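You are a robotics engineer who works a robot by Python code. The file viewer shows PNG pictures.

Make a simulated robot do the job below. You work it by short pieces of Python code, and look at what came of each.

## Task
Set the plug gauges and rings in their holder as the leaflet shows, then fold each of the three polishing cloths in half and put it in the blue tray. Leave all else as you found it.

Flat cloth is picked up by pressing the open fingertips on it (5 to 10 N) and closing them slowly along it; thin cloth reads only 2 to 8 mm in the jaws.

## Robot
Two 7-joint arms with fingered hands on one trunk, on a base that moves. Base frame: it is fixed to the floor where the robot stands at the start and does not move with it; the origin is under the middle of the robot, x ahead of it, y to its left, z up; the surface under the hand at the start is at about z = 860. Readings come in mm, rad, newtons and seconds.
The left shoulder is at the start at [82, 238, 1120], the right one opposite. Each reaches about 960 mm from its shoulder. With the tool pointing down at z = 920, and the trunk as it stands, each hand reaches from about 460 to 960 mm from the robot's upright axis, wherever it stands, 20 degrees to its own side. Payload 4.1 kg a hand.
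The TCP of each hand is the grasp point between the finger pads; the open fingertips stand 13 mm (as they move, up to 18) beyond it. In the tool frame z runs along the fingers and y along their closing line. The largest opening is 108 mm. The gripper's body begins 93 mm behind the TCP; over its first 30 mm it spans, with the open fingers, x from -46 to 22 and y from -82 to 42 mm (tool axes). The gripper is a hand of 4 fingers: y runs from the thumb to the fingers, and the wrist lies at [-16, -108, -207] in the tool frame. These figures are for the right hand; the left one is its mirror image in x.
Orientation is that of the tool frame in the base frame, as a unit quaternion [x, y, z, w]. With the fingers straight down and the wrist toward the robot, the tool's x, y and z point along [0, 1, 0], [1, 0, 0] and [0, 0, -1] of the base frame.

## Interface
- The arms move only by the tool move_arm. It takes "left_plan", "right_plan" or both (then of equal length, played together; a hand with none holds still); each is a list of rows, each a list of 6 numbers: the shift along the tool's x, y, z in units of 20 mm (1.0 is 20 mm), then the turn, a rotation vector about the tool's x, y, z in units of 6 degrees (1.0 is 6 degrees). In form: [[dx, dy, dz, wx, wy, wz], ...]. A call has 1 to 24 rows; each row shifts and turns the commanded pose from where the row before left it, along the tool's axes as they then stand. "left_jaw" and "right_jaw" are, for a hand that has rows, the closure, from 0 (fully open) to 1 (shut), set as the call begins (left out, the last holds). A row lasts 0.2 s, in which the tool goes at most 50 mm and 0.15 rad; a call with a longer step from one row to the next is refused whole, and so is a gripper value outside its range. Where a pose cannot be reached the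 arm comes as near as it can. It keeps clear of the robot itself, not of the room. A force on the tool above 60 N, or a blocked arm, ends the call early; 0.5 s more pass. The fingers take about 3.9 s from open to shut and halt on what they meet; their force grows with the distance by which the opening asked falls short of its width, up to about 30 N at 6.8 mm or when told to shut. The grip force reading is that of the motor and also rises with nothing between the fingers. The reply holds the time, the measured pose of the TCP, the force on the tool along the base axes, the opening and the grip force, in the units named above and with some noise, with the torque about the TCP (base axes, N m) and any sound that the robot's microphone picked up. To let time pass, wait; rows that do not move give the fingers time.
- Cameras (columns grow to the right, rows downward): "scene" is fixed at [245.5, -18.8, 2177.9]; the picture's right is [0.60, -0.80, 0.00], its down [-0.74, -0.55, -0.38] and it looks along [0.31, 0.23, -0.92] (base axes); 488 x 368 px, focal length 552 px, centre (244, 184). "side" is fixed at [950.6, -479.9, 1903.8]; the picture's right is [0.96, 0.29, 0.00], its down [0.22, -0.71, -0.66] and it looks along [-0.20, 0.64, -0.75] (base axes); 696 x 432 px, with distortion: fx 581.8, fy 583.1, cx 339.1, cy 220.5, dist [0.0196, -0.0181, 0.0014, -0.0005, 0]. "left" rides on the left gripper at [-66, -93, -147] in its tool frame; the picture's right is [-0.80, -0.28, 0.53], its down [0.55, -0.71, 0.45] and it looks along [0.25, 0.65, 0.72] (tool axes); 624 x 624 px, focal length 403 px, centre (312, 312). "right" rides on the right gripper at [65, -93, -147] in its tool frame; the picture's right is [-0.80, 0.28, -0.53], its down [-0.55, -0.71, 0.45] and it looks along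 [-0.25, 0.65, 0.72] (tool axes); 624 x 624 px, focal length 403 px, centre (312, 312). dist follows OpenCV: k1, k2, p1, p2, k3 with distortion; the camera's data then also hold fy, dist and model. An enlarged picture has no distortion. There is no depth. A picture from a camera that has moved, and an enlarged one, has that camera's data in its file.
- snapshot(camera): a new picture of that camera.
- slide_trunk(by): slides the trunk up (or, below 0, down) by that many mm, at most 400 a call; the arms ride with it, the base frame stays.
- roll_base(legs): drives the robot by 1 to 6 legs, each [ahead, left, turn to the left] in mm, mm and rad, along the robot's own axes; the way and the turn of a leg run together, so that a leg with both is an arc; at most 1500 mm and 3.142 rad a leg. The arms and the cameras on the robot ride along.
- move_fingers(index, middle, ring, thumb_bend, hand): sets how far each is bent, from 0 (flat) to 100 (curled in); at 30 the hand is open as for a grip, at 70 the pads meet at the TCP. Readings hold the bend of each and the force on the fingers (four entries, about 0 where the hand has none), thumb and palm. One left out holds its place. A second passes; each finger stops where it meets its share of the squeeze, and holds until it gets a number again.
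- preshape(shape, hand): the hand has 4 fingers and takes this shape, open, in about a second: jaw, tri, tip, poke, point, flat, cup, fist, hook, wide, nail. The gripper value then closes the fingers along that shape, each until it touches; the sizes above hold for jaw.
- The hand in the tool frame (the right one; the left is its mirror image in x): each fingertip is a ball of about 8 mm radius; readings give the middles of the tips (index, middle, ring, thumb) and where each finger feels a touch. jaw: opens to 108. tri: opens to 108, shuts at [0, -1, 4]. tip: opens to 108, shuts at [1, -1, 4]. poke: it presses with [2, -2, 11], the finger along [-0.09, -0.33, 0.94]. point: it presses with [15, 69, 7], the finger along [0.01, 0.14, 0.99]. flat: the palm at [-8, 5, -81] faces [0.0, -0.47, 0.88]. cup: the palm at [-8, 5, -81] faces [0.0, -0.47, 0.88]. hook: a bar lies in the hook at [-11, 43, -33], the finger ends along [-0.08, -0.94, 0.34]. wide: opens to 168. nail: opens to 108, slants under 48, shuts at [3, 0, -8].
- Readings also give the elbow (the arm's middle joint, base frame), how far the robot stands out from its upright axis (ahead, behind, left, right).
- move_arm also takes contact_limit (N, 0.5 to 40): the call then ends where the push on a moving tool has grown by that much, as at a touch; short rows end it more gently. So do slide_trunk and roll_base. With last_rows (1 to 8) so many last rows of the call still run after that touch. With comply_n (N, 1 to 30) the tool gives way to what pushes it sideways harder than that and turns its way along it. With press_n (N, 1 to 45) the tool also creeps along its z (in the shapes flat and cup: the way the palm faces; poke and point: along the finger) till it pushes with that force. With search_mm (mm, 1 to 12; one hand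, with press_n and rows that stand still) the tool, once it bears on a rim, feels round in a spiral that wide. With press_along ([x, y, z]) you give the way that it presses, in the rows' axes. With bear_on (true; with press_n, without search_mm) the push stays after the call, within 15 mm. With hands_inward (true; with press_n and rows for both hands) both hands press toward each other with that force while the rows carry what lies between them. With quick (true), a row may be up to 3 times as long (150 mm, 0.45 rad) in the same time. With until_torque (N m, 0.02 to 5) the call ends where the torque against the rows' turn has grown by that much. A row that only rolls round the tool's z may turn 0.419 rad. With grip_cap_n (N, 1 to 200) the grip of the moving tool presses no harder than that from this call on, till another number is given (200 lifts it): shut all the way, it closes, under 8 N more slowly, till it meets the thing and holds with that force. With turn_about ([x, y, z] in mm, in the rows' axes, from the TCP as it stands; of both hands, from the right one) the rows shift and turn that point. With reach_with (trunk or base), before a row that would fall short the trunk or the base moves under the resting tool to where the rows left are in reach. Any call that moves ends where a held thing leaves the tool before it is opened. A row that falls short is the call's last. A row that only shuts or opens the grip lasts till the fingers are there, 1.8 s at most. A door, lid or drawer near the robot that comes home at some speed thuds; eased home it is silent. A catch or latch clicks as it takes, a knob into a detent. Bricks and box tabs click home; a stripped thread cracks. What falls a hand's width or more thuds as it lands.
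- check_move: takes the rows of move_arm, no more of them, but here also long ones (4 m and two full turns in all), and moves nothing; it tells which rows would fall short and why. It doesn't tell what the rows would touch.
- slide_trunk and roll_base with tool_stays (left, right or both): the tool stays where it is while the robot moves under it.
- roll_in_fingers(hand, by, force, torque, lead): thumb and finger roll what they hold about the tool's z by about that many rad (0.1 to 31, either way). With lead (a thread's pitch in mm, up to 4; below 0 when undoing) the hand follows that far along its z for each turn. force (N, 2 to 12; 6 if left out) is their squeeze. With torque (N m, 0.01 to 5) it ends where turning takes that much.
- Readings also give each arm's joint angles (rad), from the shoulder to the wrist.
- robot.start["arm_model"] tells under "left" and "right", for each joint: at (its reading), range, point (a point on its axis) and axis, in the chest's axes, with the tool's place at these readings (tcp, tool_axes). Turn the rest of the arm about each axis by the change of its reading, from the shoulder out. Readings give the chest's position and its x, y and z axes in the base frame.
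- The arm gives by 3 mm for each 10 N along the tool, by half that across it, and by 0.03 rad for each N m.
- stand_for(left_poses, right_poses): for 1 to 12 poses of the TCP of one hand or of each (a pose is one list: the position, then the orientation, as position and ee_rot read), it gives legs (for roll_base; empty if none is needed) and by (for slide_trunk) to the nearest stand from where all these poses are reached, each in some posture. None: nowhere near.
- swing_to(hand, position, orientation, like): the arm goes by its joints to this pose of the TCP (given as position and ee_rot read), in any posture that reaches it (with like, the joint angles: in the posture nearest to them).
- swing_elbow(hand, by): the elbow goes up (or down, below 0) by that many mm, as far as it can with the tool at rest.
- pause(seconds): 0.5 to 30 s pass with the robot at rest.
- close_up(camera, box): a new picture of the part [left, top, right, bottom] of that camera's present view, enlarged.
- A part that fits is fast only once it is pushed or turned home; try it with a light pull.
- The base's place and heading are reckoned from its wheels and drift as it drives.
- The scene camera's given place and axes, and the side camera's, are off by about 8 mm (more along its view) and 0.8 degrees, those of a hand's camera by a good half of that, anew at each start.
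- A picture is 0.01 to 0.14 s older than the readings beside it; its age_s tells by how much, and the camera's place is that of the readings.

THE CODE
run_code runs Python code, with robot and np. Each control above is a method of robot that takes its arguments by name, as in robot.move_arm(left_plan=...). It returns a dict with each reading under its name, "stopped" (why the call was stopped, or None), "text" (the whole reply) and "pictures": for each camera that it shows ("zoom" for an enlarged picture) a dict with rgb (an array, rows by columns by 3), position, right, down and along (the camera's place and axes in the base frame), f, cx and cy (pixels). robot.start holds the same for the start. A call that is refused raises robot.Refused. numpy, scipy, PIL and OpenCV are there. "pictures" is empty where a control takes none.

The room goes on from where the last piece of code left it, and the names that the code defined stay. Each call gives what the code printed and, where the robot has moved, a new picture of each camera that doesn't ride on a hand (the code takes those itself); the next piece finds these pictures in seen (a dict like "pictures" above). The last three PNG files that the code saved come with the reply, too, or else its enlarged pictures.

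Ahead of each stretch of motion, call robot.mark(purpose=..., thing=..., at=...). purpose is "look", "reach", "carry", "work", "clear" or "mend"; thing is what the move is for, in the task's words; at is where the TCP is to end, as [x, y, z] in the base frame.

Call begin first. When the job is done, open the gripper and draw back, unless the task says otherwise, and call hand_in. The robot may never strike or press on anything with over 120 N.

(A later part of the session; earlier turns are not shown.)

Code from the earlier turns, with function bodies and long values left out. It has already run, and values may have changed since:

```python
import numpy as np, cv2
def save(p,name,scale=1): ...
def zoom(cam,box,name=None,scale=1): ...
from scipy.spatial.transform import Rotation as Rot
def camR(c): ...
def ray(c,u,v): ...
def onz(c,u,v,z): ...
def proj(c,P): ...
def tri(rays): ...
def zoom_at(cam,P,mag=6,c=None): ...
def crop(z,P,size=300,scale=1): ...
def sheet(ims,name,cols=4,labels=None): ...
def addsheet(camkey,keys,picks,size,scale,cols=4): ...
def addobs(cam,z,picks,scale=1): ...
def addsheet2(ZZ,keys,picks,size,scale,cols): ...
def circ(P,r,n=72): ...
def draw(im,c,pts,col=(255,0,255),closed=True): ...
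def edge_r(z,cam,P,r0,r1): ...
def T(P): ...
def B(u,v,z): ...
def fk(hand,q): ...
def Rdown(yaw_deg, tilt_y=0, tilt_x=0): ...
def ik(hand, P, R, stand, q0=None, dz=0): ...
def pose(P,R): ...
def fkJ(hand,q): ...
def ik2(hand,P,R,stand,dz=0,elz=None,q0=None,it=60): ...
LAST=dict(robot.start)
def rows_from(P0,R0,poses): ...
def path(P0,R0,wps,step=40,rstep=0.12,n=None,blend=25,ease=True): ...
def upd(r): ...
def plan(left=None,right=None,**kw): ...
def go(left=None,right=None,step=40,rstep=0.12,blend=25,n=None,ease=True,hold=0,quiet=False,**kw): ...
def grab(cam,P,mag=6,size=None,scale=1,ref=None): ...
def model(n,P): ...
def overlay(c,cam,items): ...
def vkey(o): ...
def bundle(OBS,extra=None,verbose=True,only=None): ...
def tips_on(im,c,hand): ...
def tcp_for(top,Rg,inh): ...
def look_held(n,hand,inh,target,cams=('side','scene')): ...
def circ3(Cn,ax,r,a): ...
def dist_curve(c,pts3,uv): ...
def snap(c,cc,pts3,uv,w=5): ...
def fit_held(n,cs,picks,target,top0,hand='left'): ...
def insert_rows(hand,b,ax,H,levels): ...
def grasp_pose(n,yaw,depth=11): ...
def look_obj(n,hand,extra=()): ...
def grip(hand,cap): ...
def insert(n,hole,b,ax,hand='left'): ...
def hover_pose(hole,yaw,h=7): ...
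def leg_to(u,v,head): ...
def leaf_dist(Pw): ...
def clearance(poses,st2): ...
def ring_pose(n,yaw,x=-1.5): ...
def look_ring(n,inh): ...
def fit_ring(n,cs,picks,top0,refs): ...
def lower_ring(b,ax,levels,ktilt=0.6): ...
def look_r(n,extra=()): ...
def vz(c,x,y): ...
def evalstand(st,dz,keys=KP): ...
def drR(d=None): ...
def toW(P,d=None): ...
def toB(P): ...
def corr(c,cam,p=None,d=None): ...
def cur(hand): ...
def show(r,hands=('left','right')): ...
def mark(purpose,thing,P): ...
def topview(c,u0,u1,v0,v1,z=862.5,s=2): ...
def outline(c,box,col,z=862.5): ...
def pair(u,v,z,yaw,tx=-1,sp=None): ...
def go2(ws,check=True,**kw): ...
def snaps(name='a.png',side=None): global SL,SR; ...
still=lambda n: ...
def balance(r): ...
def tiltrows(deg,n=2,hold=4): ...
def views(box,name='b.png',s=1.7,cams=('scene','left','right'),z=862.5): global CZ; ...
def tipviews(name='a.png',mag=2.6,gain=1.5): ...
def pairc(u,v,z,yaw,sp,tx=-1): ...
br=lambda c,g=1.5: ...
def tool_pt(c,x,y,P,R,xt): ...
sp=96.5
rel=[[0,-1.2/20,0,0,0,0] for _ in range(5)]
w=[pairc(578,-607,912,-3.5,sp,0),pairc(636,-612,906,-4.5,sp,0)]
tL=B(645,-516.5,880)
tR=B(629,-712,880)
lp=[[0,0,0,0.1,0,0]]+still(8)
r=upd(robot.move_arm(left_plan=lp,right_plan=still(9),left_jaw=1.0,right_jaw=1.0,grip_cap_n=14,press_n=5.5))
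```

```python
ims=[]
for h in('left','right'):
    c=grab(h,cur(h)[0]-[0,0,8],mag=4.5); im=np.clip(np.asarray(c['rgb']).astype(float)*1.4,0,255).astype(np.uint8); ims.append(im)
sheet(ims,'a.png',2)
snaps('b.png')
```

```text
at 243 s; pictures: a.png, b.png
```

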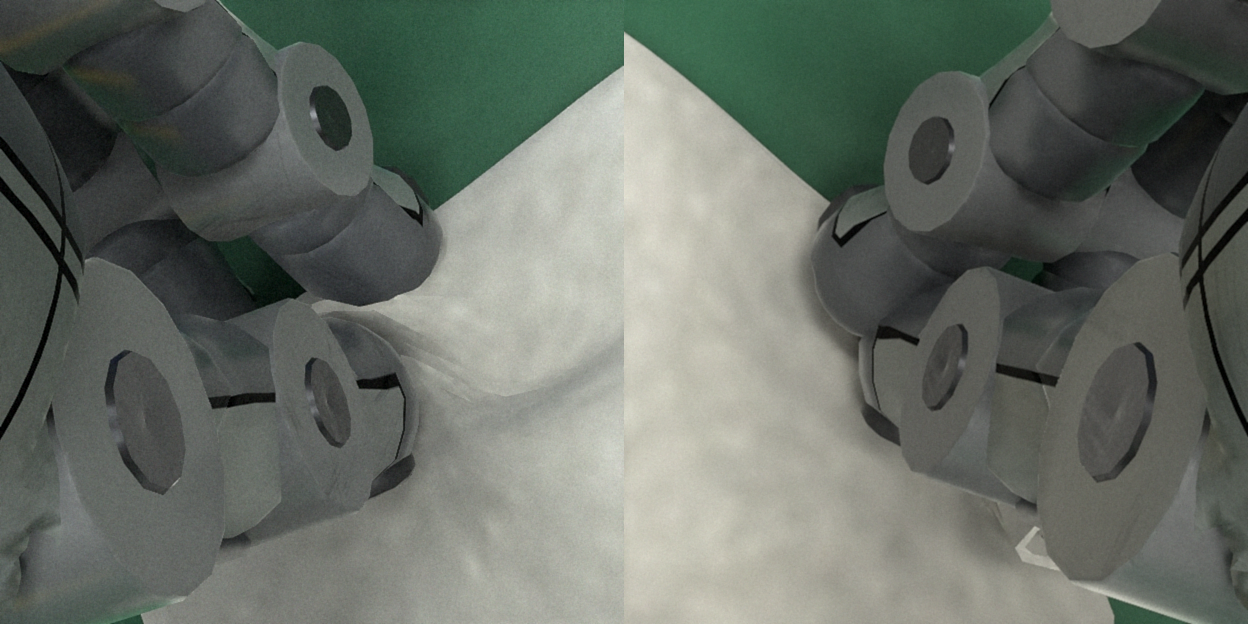

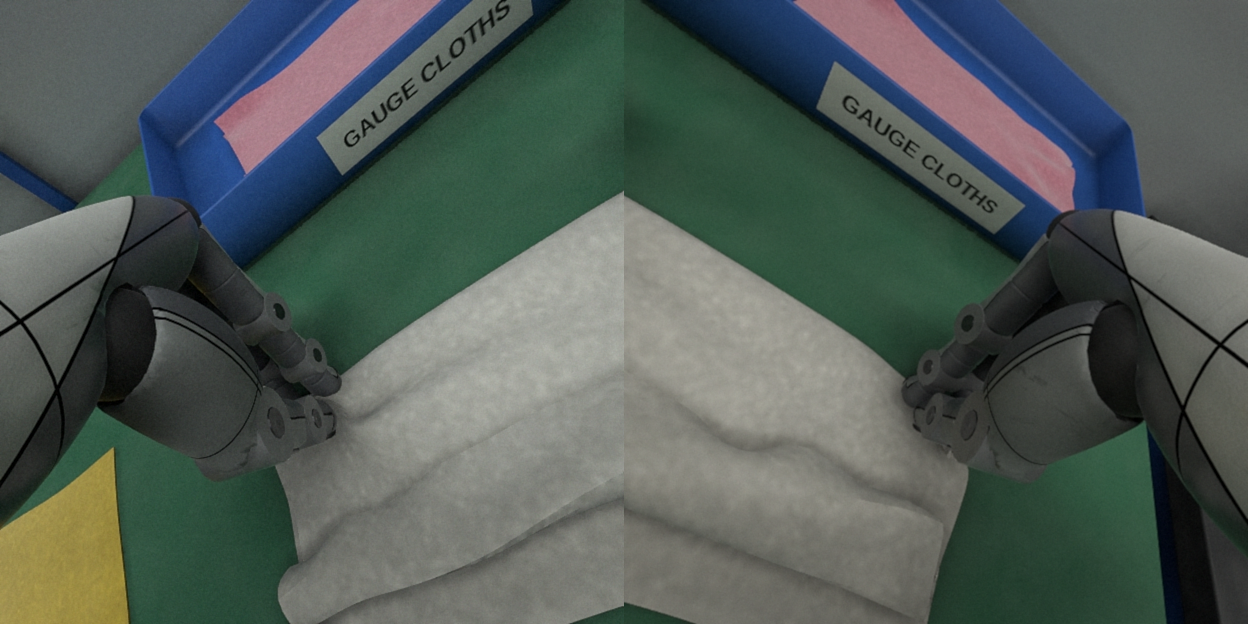

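```python
PL,_=cur('left'); PR,_=cur('right')
mark('carry','white polishing cloth',PL+[0,0,18])
r=go(left=[(PL+[0,0,18],None)],right=[(PR+[0,0,19],None)],n=3)
for h in('left','right'): print(LAST[h+'_fingertips'],LAST[h+'_bend'])
tipviews(); snaps('b.png')
```

```text
t 244.1 stopped None
left T [ 644.5 -516.4  888.6] rot(u,v,z) [ 0.3  1.2 -4.3] F [-0.3, -0.2, -0.4] gap 0.0 grip 13.9 ff [0.1, 0.0, 0.0, 0.1, 0.0, 0.1] elbowT [ 531.8 -151.6 1090. ]
right T [ 629.2 -711.9  889.4] rot(u,v,z) [ 0.1  1.2 -4.8] F [-0.9, 2.8, -1.9] gap 0.0 grip 14.6 ff [0.0, 0.0, 0.0, 0.0, 0.0, 0.0] elbowT [  399.9 -1010.3  1209. ]
[[-9.9, 1.4, 4.5], [11.9, 0.1, 4.4], [26.3, -3.8, -71.6], [-0.3, -12.0, 3.3]] [70.0, 72.0, 100.0, 66.0]
[[10.1, 1.1, 3.5], [-11.2, -4.7, 0.6], [-26.4, -4.2, -71.9], [1.4, -5.8, 1.8]] [70.0, 74.0, 100.0, 69.0]
at 244 s; pictures: scene, side, a.png, b.png
```

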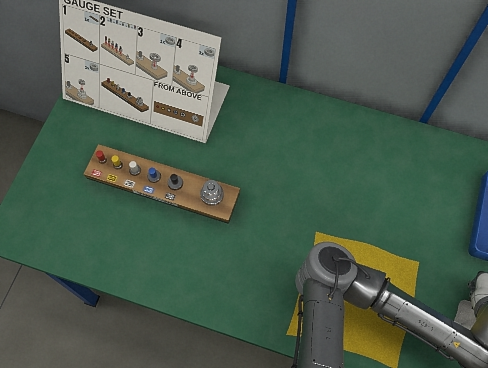

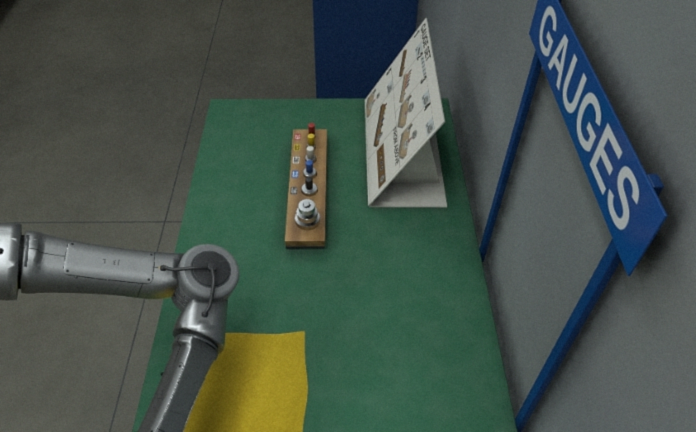

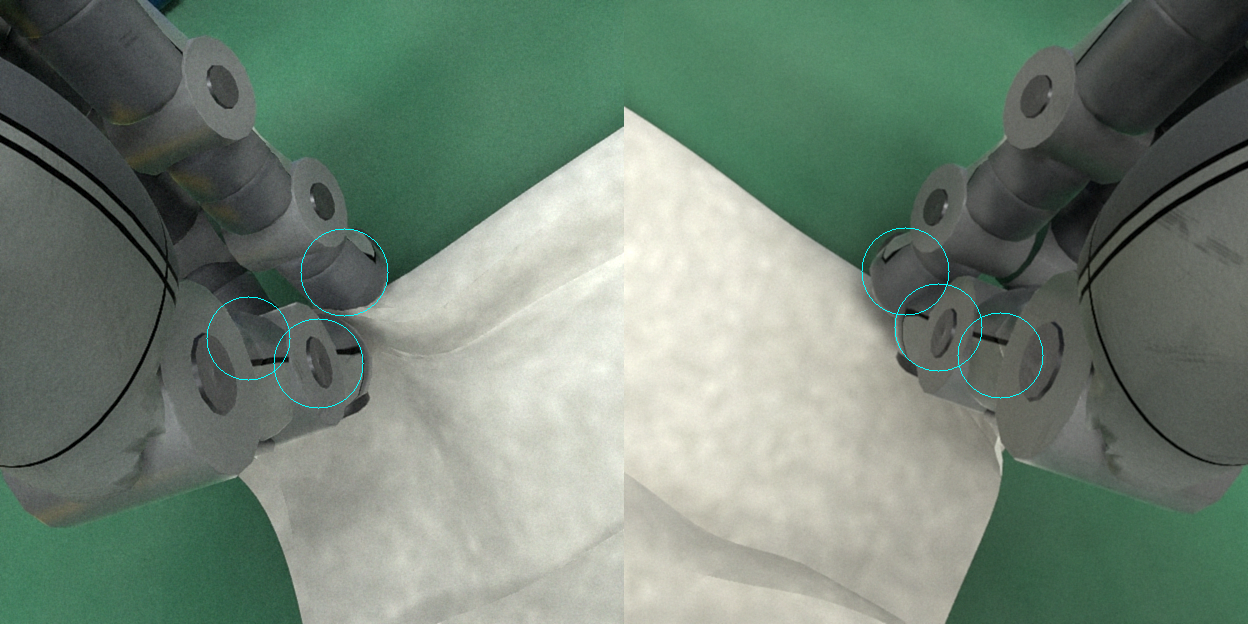

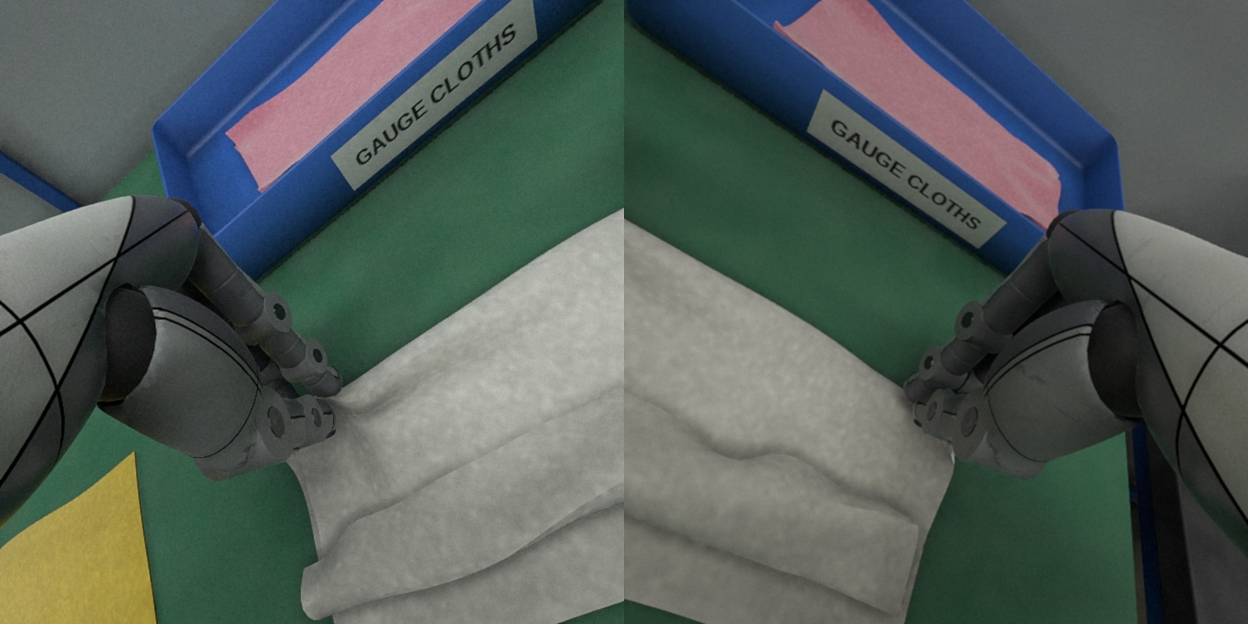

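```python
PL,_=cur('left'); PR,_=cur('right'); c=T((PL+PR)/2); sp=np.linalg.norm((PL-PR)[:2])/2; print(c,sp)
w=[pairc(640,-615,960,-4.3,sp,0)]
mark('carry','white polishing cloth',w[-1][0][0])
r=go2(w,step=18)
for h in('left','right'): print(LAST[h+'_fingertips'],LAST[h+'_bend'])
snaps('b.png')
```

```text
[ 636.9 -614.1  889. ] 98.05406671831616
t 245.5 stopped stopped in row 6 (right hand): the held thing left the tool; the commanded pose is now the measured one
left T [ 647.2 -516.9  954.9] rot(u,v,z) [ 0.1  0.1 -4.7] F [0.1, 0.1, -0.5] gap 0.0 grip 14.1 ff [0.1, 0.0, 0.0, 0.0, 0.0, 0.0] elbowT [ 545.4 -151.6 1126. ]
right T [ 631.2 -712.6  954.6] rot(u,v,z) [ 0.2 -0.  -4.3] F [-0.8, 1.3, -1.9] gap 0.0 grip 14.2 ff [0.0, 0.1, 0.0, 0.0, 0.0, 0.0] elbowT [  391.5 -1017.2  1246. ]
[[-9.9, 1.4, 4.5], [11.9, 0.1, 4.4], [26.3, -3.8, -71.6], [-0.3, -12.0, 3.3]] [70.0, 72.0, 100.0, 66.0]
[[10.1, 1.1, 3.5], [-12.2, -5.1, -0.1], [-26.4, -4.2, -71.9], [1.4, -5.8, 1.8]] [70.0, 74.0, 100.0, 69.0]
at 246 s; pictures: scene, side, b.png
```

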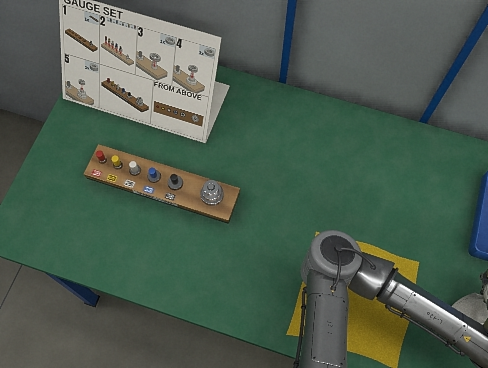

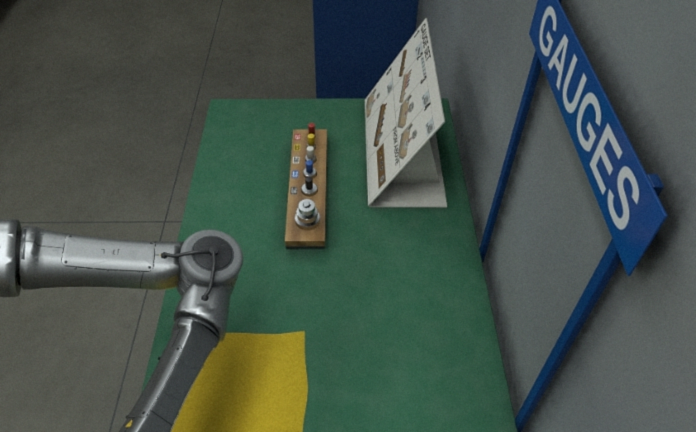

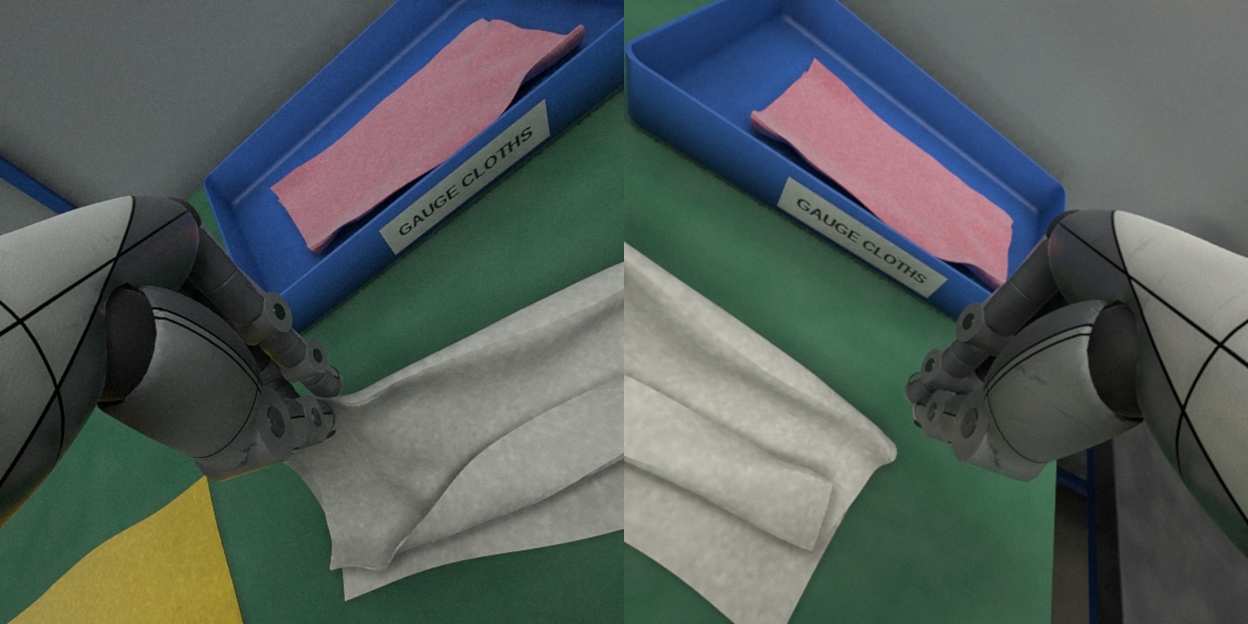

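```python
views((480,760,-800,-440),'b.png',s=2.2,cams=('left','right'))
```

```text
at 246 s; pictures: b.png
```

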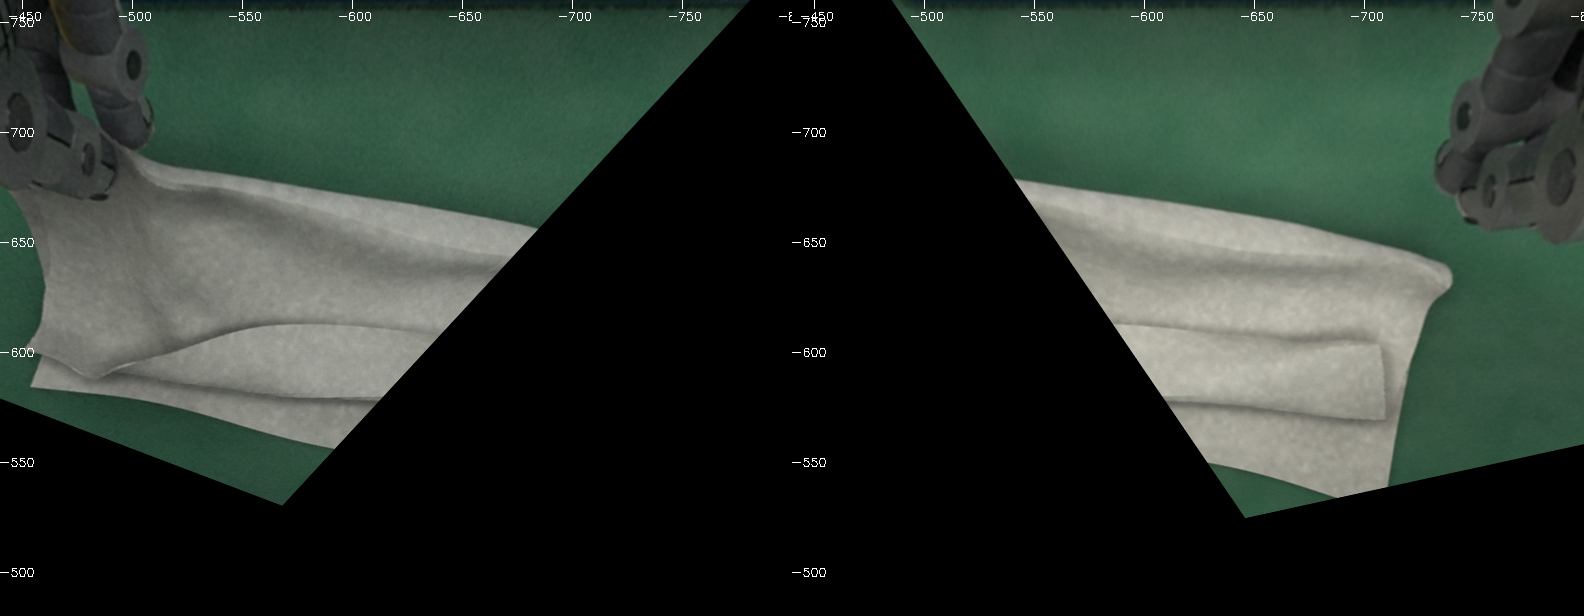

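```python
cA=grab('right',B(628,-715,885),mag=3.0); cA=corr(cA,'right'); SRA=corr(SR,'right'); SLA=corr(SL,'left')
print(T(SRA['position']),T(SLA['position']))
tR=B(634,-702,924)
mark('mend','white polishing cloth',tR)
r=go(right=[(tR,Rdown(-4.5,0,0))],n=4,hold=2,right_jaw=0.72)
cB=corr(grab('right',B(628,-715,885),mag=3.0),'right')
g=lambda c:np.clip(np.asarray(c['rgb']).astype(float)*1.4,0,255).astype(np.uint8)
sheet([g(cA),g(cB)],'a.png',2); snaps('b.png')
```

```text
[ 544.7 -637.3 1104.6] [ 548.  -578.2 1101.5]
t 247.4 stopped None
right T [ 634.  -701.7  923.7] rot(u,v,z) [ 0.2 -0.  -4.3] F [-0.1, 0.4, -0.7] gap 30.1 grip 0.0 ff [0.1, 0.0, 0.0, 0.1, 0.0, 0.0] elbowT [  404.  -1007.4  1224. ]
at 247 s; pictures: scene, side, a.png, b.png
```

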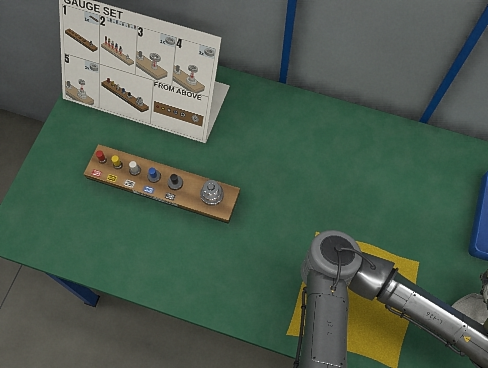

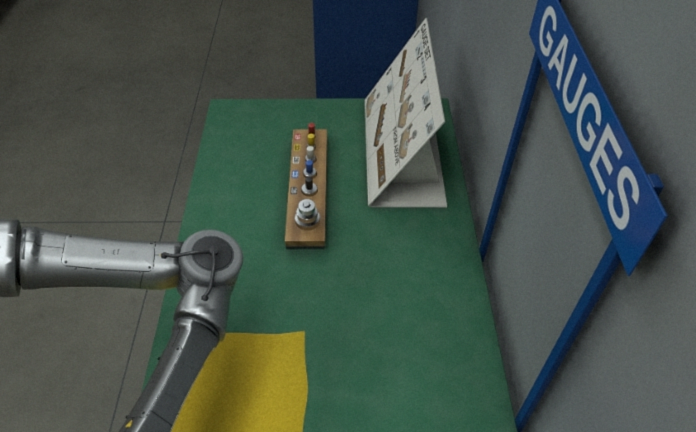

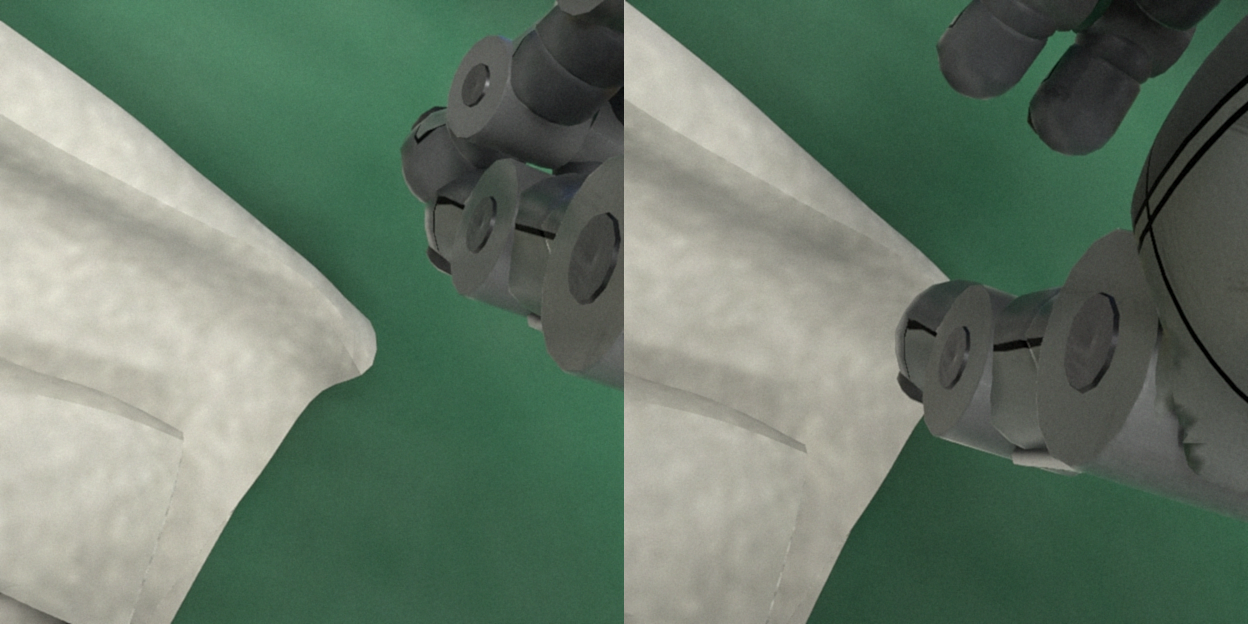

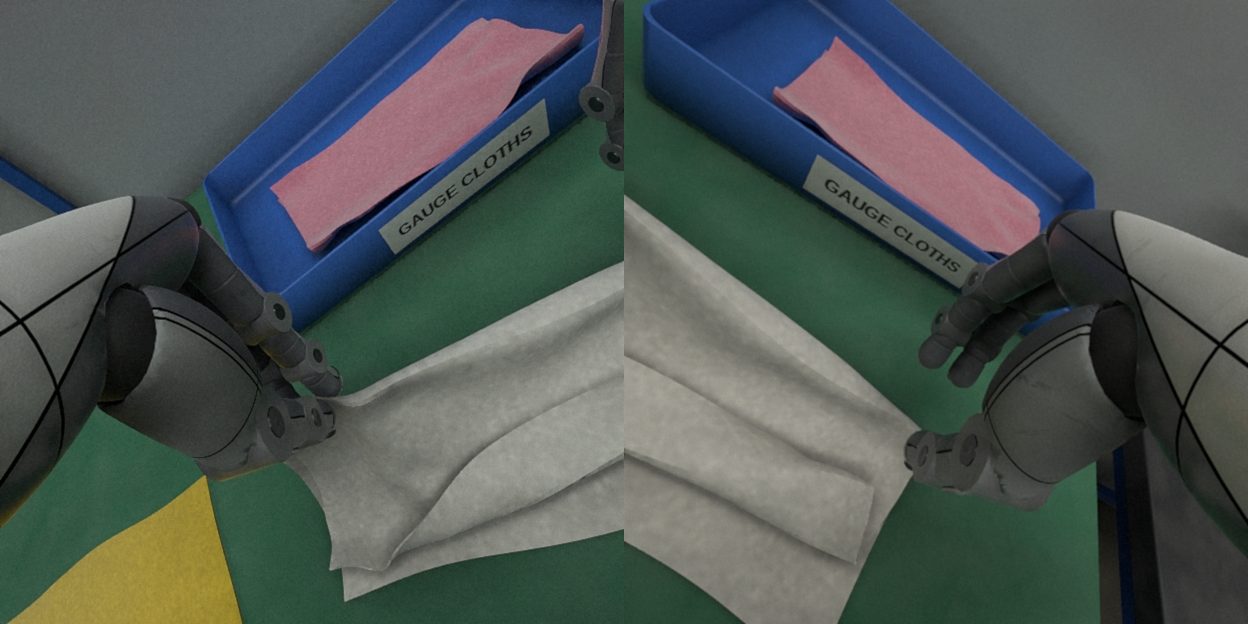

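```python
P,e=tri([ray(cA,183,437),ray(cB,806-624,450)]); print('flap corner',T(P),e)
P,e=tri([ray(cA,233,513),ray(cB,852-624,531)]); print('kink',T(P),e)
def sil(c,xs):
    im=np.asarray(c['rgb']).astype(float); m=im[...,0]-0.75*im[...,1]
    out=[]
    for x in xs:
        col=cv2.GaussianBlur(m,(0,0),1.2)[:,x]; j=np.argmax(col>0); 
        y=j-1+(0-col[j-1])/(col[j]-col[j-1]); out.append((x,y))
    return out
sA=sil(cA,range(10,350,20)); sB=sil(cB,range(10,310,20))
for z in (865,875,885,895,905):
    a=np.array([T(onz(cA,x,y,z)) for x,y in sA]); b=np.array([T(onz(cB,x,y,z)) for x,y in sB])
    vs=[-660,-675,-690,-700]
    print(z,[(v,round(np.interp(-v,-a[:,1],a[:,0]),1),round(np.interp(-v,-b[:,1],b[:,0]),1)) for v in vs])
```

```text
flap corner [ 599.4 -700.9  881.6] [np.float64(0.00386979177437717), np.float64(0.0038697917741966565)]
kink [ 594.9 -720.3  864.2] [np.float64(0.11797167644847542), np.float64(0.11797167644834253)]
865 [(-660, np.float64(659.2), np.float64(662.1)), (-675, np.float64(656.0), np.float64(658.5)), (-690, np.float64(652.1), np.float64(654.1)), (-700, np.float64(649.7), np.float64(651.3))]
875 [(-660, np.float64(654.3), np.float64(656.3)), (-675, np.float64(651.0), np.float64(652.5)), (-690, np.float64(647.1), np.float64(648.1)), (-700, np.float64(644.7), np.float64(645.4))]
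885 [(-660, np.float64(649.3), np.float64(650.4)), (-675, np.float64(645.9), np.float64(646.4)), (-690, np.float64(642.1), np.float64(642.1)), (-700, np.float64(639.7), np.float64(639.4))]
895 [(-660, np.float64(644.4), np.float64(644.5)), (-675, np.float64(640.8), np.float64(640.4)), (-690, np.float64(637.1), np.float64(636.1)), (-700, np.float64(634.7), np.float64(633.5))]
905 [(-660, np.float64(639.4), np.float64(638.6)), (-675, np.float64(635.7), np.float64(634.3)), (-690, np.float64(632.1), np.float64(630.2)), (-700, np.float64(629.7), np.float64(628.0))]
at 247 s; pictures: none, as the robot has not moved
```

```python
tR=B(633.5,-696,878)
mark('mend','white polishing cloth',tR)
r=go(right=[(tR,Rdown(-4.5,0,0.5))],n=5,right_jaw=0.76)
tipviews()
```

```text
t 248.9 stopped None
right T [ 633.2 -696.3  878.4] rot(u,v,z) [-0.1  0.7 -4.7] F [-2.9, 1.0, -1.4] gap 24.6 grip 0.0 ff [0.1, 0.0, 0.0, 0.0, 0.0, 0.0] elbowT [ 411.8 -999.3 1194. ]
at 249 s; pictures: scene, side, a.png
```

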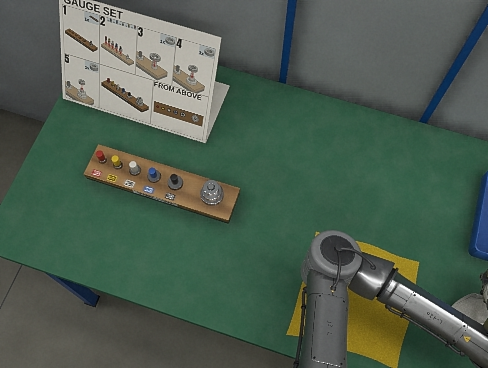

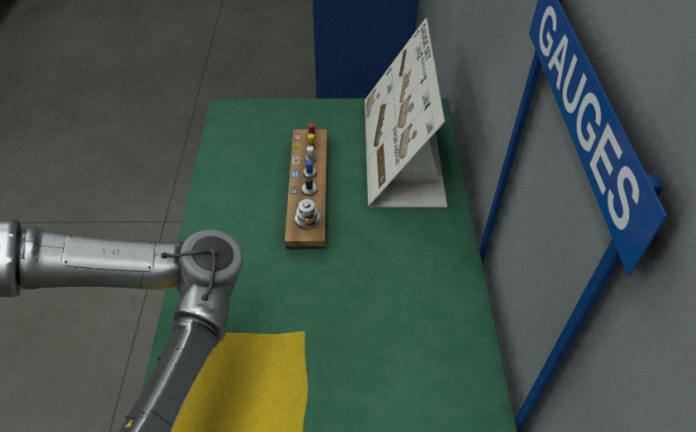

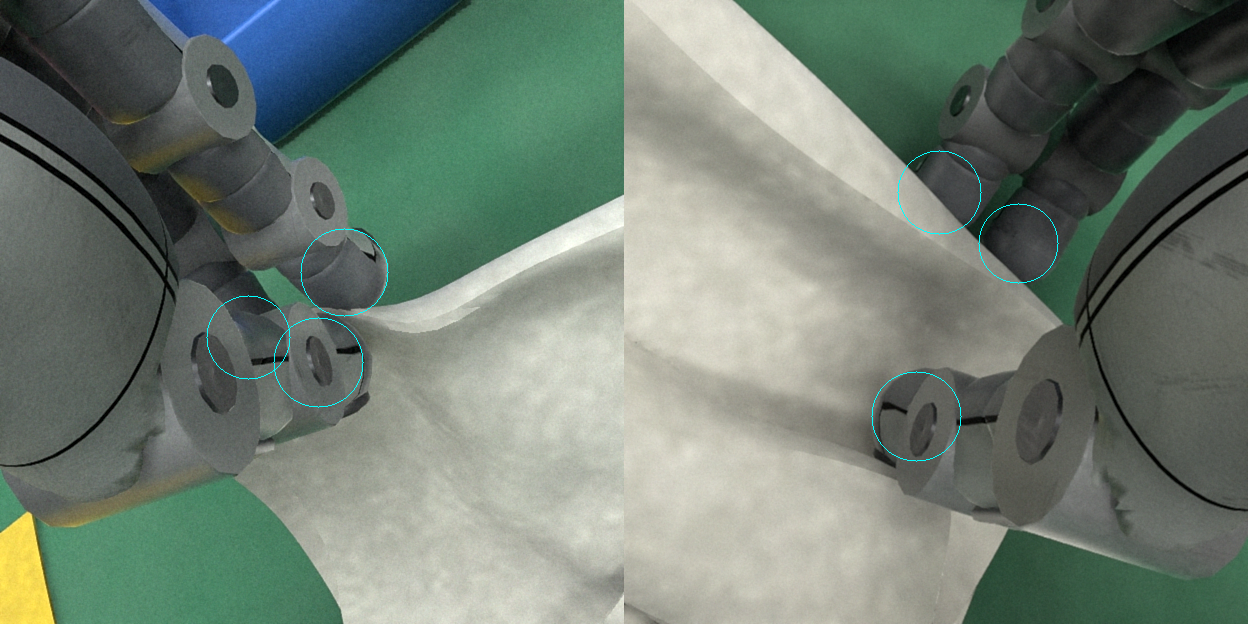

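```python
r=upd(robot.move_arm(right_plan=still(8),right_jaw=1.0,grip_cap_n=14)); show(r)
for h in('left','right'): print(LAST[h+'_fingertips'],LAST[h+'_bend'])
tipviews()
```

```text
t 252.4 stopped None
left T [ 647.2 -517.1  954.2] rot(u,v,z) [ 0.1  0.1 -4.7] F [0.0, -0.5, -0.8] gap 0.0 grip 13.9 ff [0.1, 0.1, 0.0, 0.0, 0.0, 0.0] elbowT [ 545.4 -151.6 1126. ]
right T [ 633.7 -696.2  878.8] rot(u,v,z) [-0.1  0.7 -4.7] F [-3.5, 1.7, 0.0] gap 0.0 grip 13.7 ff [0.0, 0.1, 0.0, 0.1, 0.0, 0.0] elbowT [ 412.7 -999.6 1194. ]
[[-9.9, 1.4, 4.5], [11.9, 0.1, 4.4], [26.3, -3.8, -71.6], [-0.3, -12.0, 3.3]] [70.0, 72.0, 100.0, 66.0]
[[8.5, 4.7, 4.5], [-8.1, 3.3, 4.8], [-27.1, -3.8, -70.9], [0.9, -8.5, 4.2]] [70.0, 71.0, 100.0, 70.0]
at 252 s; pictures: scene, side, a.png
```

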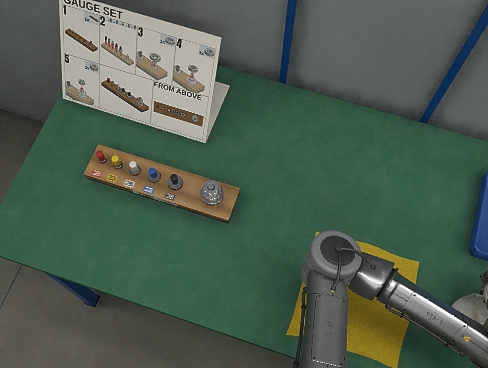

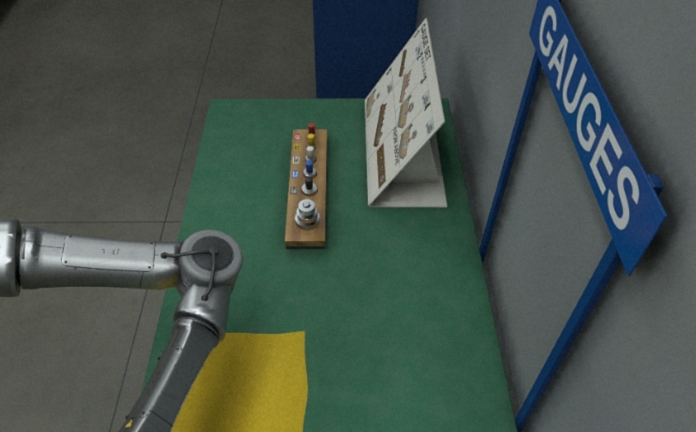

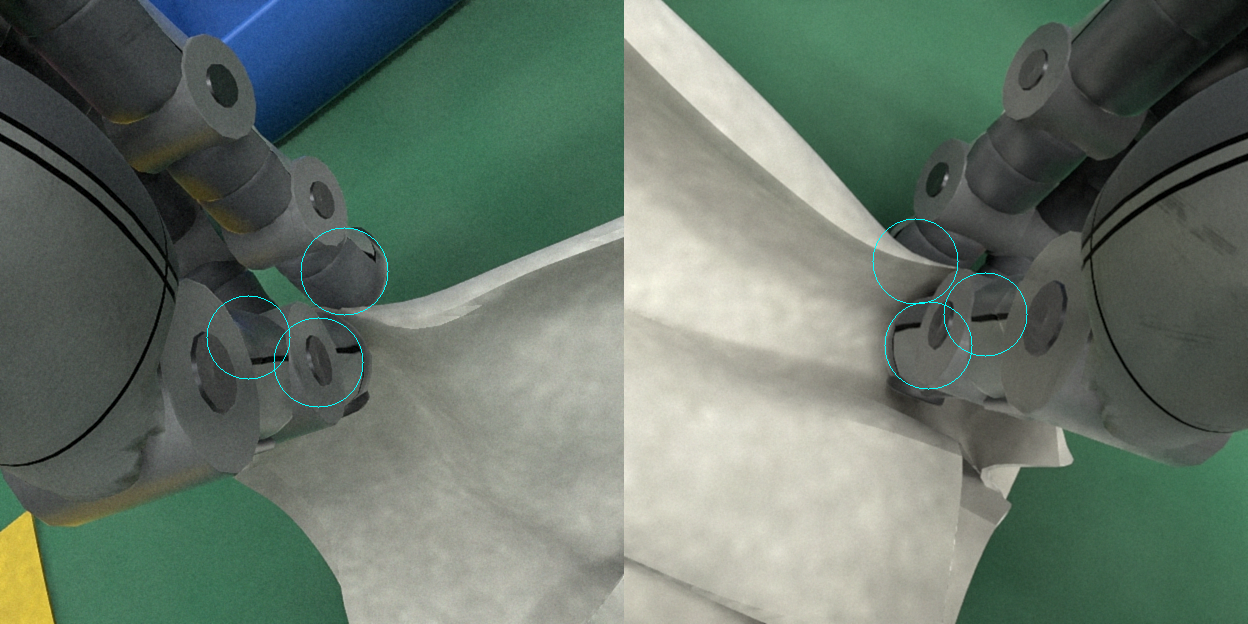

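```python
sp=93.5
def pw(u,v,z,yaw,tx,dz=-9):
    a,b=pairc(u,v,z,yaw,sp,tx); return a,(b[0]+[0,0,dz],b[1])
w=[pw(641,-610,962,-4.3,0),pw(660,-618,1020,-3,0),pw(700,-632,1072,-2,-2)]
mark('carry','white polishing cloth',w[-1][0][0])
r=go2(w,step=20,blend=20)
for h in('left','right'): print(LAST[h+'_fingertips'],LAST[h+'_bend'])
snaps('b.png')
```

```text
t 255.3 stopped None
left T [ 703.8 -537.8 1072.9] rot(u,v,z) [-0.2 -2.  -2. ] F [-1.3, -1.7, -0.1] gap 0.0 grip 14.1 ff [0.0, 0.1, 0.0, 0.1, 0.1, 0.0] elbowT [ 565.9 -183.2 1199.1]
right T [ 696.1 -725.  1062.8] rot(u,v,z) [-0.4 -2.1 -2.1] F [-3.0, 2.0, -0.1] gap 0.0 grip 14.3 ff [0.0, 0.1, 0.1, 0.1, 0.0, 0.0] elbowT [  393.  -1012.3  1288. ]
[[-9.9, 1.4, 4.5], [11.9, 0.1, 4.4], [26.3, -3.8, -71.6], [-0.3, -12.0, 3.3]] [70.0, 72.0, 100.0, 66.0]
[[8.5, 4.7, 4.5], [-8.1, 3.3, 4.8], [-27.1, -3.8, -70.9], [0.9, -8.5, 4.2]] [70.0, 71.0, 100.0, 70.0]
at 256 s; pictures: scene, side, b.png
```

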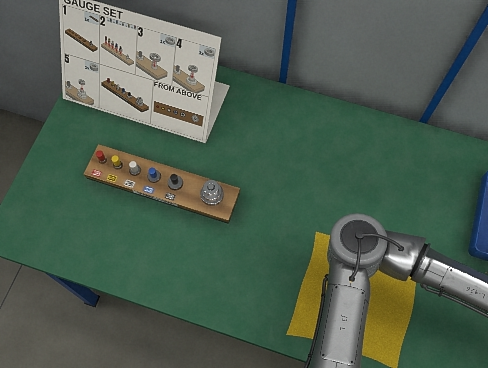

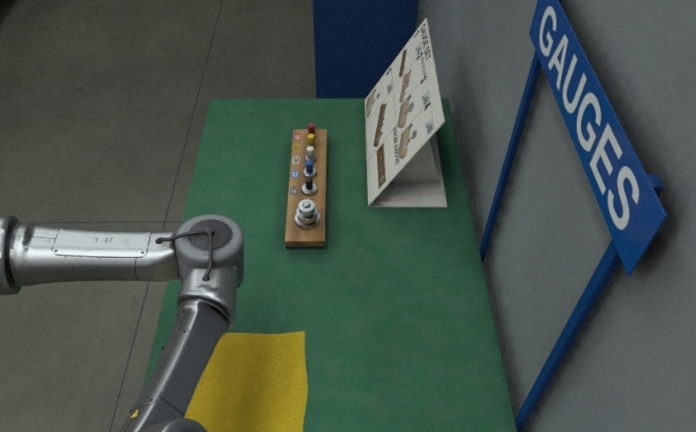

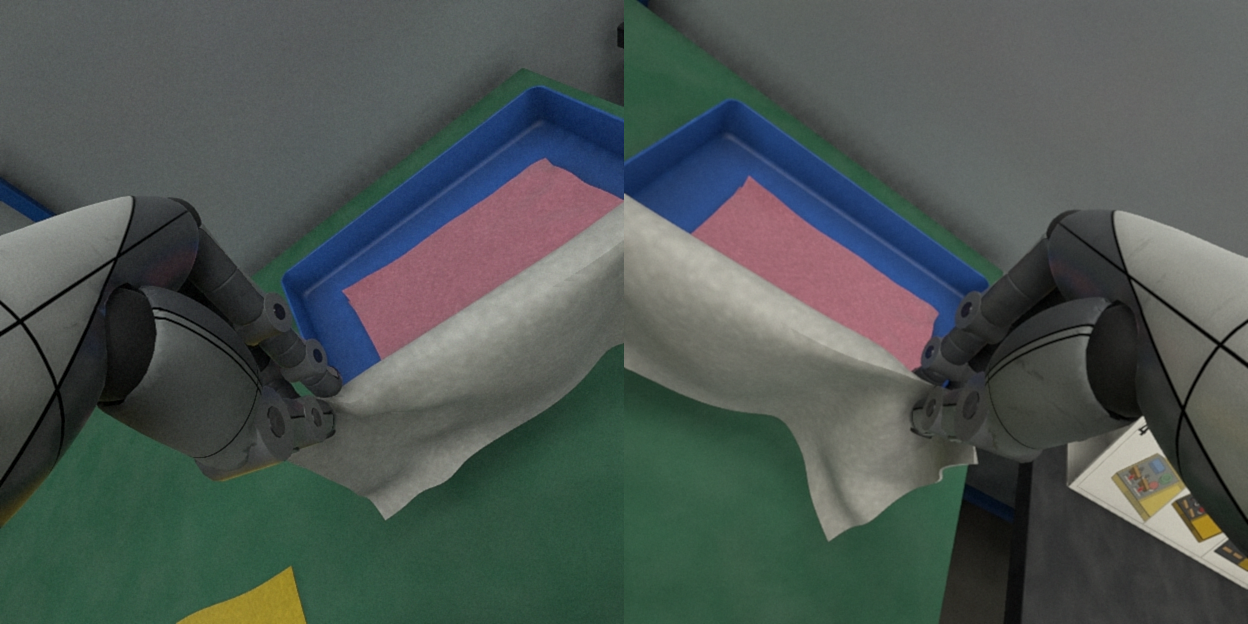

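```python
for nm,(a,b) in {'near-left':((310,250),(128,113)),'far-left':((271,188),(190,59)),'far-right':((486,19),(388,222))}.items():
    P,e=tri([ray(SLA,*a),ray(SRA,*b)]); print(nm,T(P),np.round(e,1))
ims=[topview(c,760,1000,-850,-470,s=2.2,z=868) for c in (SLA,SRA)]
sheet(ims,'a.png',2)
c=[corr(SL,'left'),corr(SR,'right')]
for k,(cc,px,h) in enumerate(((c[0],(386,520),'left'),(c[1],(205,541),'right'))):
    for z in (930,940,950,960): 
        P=onz(cc,*px,z); print(h,z,T(P),round(np.linalg.norm(P-cur(h)[0])))
for z in(930,945,960):
    print(z,[T(onz(c[0],*p,z)).tolist() for p in((440,482),(500,437),(565,388),(610,348))],[T(onz(c[1],*p,z)).tolist() for p in((10,372),(70,400),(150,415),(178,450))])
```

```text
near-left [ 812.2 -540.9  881. ] [0.8 0.8]
far-left [ 925.6 -540.   882. ] [0.3 0.3]
far-right [ 908.8 -784.8  878.4] [0.6 0.6]
left 930 [ 680.3 -500.9  930. ] 149
left 940 [ 677.6 -504.5  940. ] 140
left 950 [ 674.8 -508.   950. ] 130
left 960 [ 672.1 -511.6  960. ] 120
right 930 [ 651.8 -744.8  930. ] 141
right 940 [ 649.9 -741.4  940. ] 132
right 950 [ 648.1 -738.1  950. ] 123
right 960 [ 646.3 -734.8  960. ] 115
930 [[685.0430549437515, -546.3589999126875, 930.0], [691.533215700643, -595.2276905372383, 930.0], [698.3491393086624, -645.6576117021364, 930.0], [706.0665608103325, -681.7319257225813, 930.0]] [[691.8023205462631, -594.5603007815141, 930.0], [692.3955177478203, -630.6725091920584, 930.0], [706.1584104879258, -676.9424620830611, 930.0], [693.836531749694, -704.2527857577209, 930.0]]
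945 [[680.7087268247049, -549.321332242591, 945.0], [686.8592823963203, -595.6329119795372, 945.0], [693.3185549002401, -643.4240290589618, 945.0], [700.6321533754704, -677.6107127794002, 945.0]] [[686.882848969628, -597.6588119486274, 945.0], [687.444083818729, -631.8252405575012, 945.0], [700.4654113130368, -675.6020991814338, 945.0], [688.8074538308776, -701.4409017688448, 945.0]]
960 [[676.3743987056582, -552.2836645724944, 960.0], [682.1853490919975, -596.038133421836, 960.0], [688.2879704918179, -641.1904464157872, 960.0], [695.1977459406083, -673.489499836219, 960.0]] [[681.9633773929932, -600.7573231157406, 960.0], [682.4926498896375, -632.9779719229438, 960.0], [694.772412138148, -674.2617362798067, 960.0], [683.7783759120614, -698.6290177799689, 960.0]]
at 256 s; pictures: a.png
```

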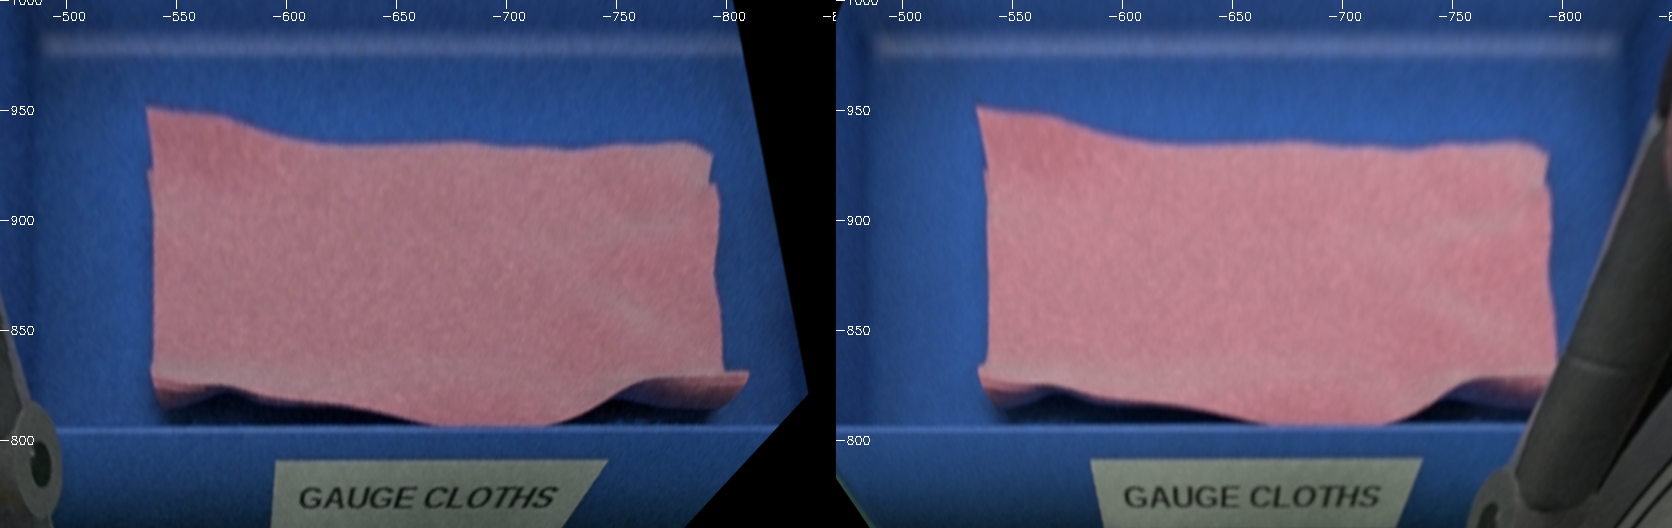

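```python
def pw2(u,v,z,yaw,tx,du=0,dz=0):
    a,b=pairc(u,v,z,yaw,sp,tx); return a,(b[0]+B(du,0,dz),b[1])
VC=-665
wa=[pw2(815,-662,1070,0,-4,0,-9),pw2(838,VC,1050,0,-5,0,-9),pw2(840,VC,1016,0,-5,0,-9)]
wb=[pw2(868,VC,982,0,-7,-4,-5),pw2(906,VC,942,0,-10,-7,-2),pw2(940,VC,899,0,-12,-9,0)]
w=wa+wb
print(robot.check_move(**plan(left=[x[0] for x in w],right=[x[1] for x in w],step=22))['text'][:300])
mark('carry','white polishing cloth',wb[-1][0][0])
r=go2(wa,step=22,blend=20)
snaps('a.png'); views((740,1000,-850,-470),'b.png',s=2.0,cams=('left','right'),z=875)
```

```text
every row is in reach
left fingertips at the last pose, as now bent (base frame): [[1065.0, -270.0, 895.0], [1058.0, -250.0, 895.0], [1035.0, -241.0, 968.0], [1050.0, -265.0, 894.0]]
right fingertips at the last pose, as now bent (base frame): [[1110.0, -431.0, 895.0], [1114.0, -448.0, 895.0], [1098
t 259.3 stopped None
left T [ 839.6 -572.5 1015.9] rot(u,v,z) [ 0.3 -4.8 -0.2] F [-0.7, -1.0, 0.8] gap 0.0 grip 14.3 ff [0.1, 0.0, 0.0, 0.1, 0.1, 0.0] elbowT [ 565.5 -244.9 1187. ]
right T [ 840.3 -758.5 1007.4] rot(u,v,z) [ 0.2 -4.9 -0.2] F [-2.6, 0.9, -0.3] gap 0.0 grip 14.2 ff [0.0, 0.0, 0.0, 0.0, 0.0, 0.1] elbowT [ 446.7 -974.6 1241. ]
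at 259 s; pictures: scene, side, a.png, b.png
```

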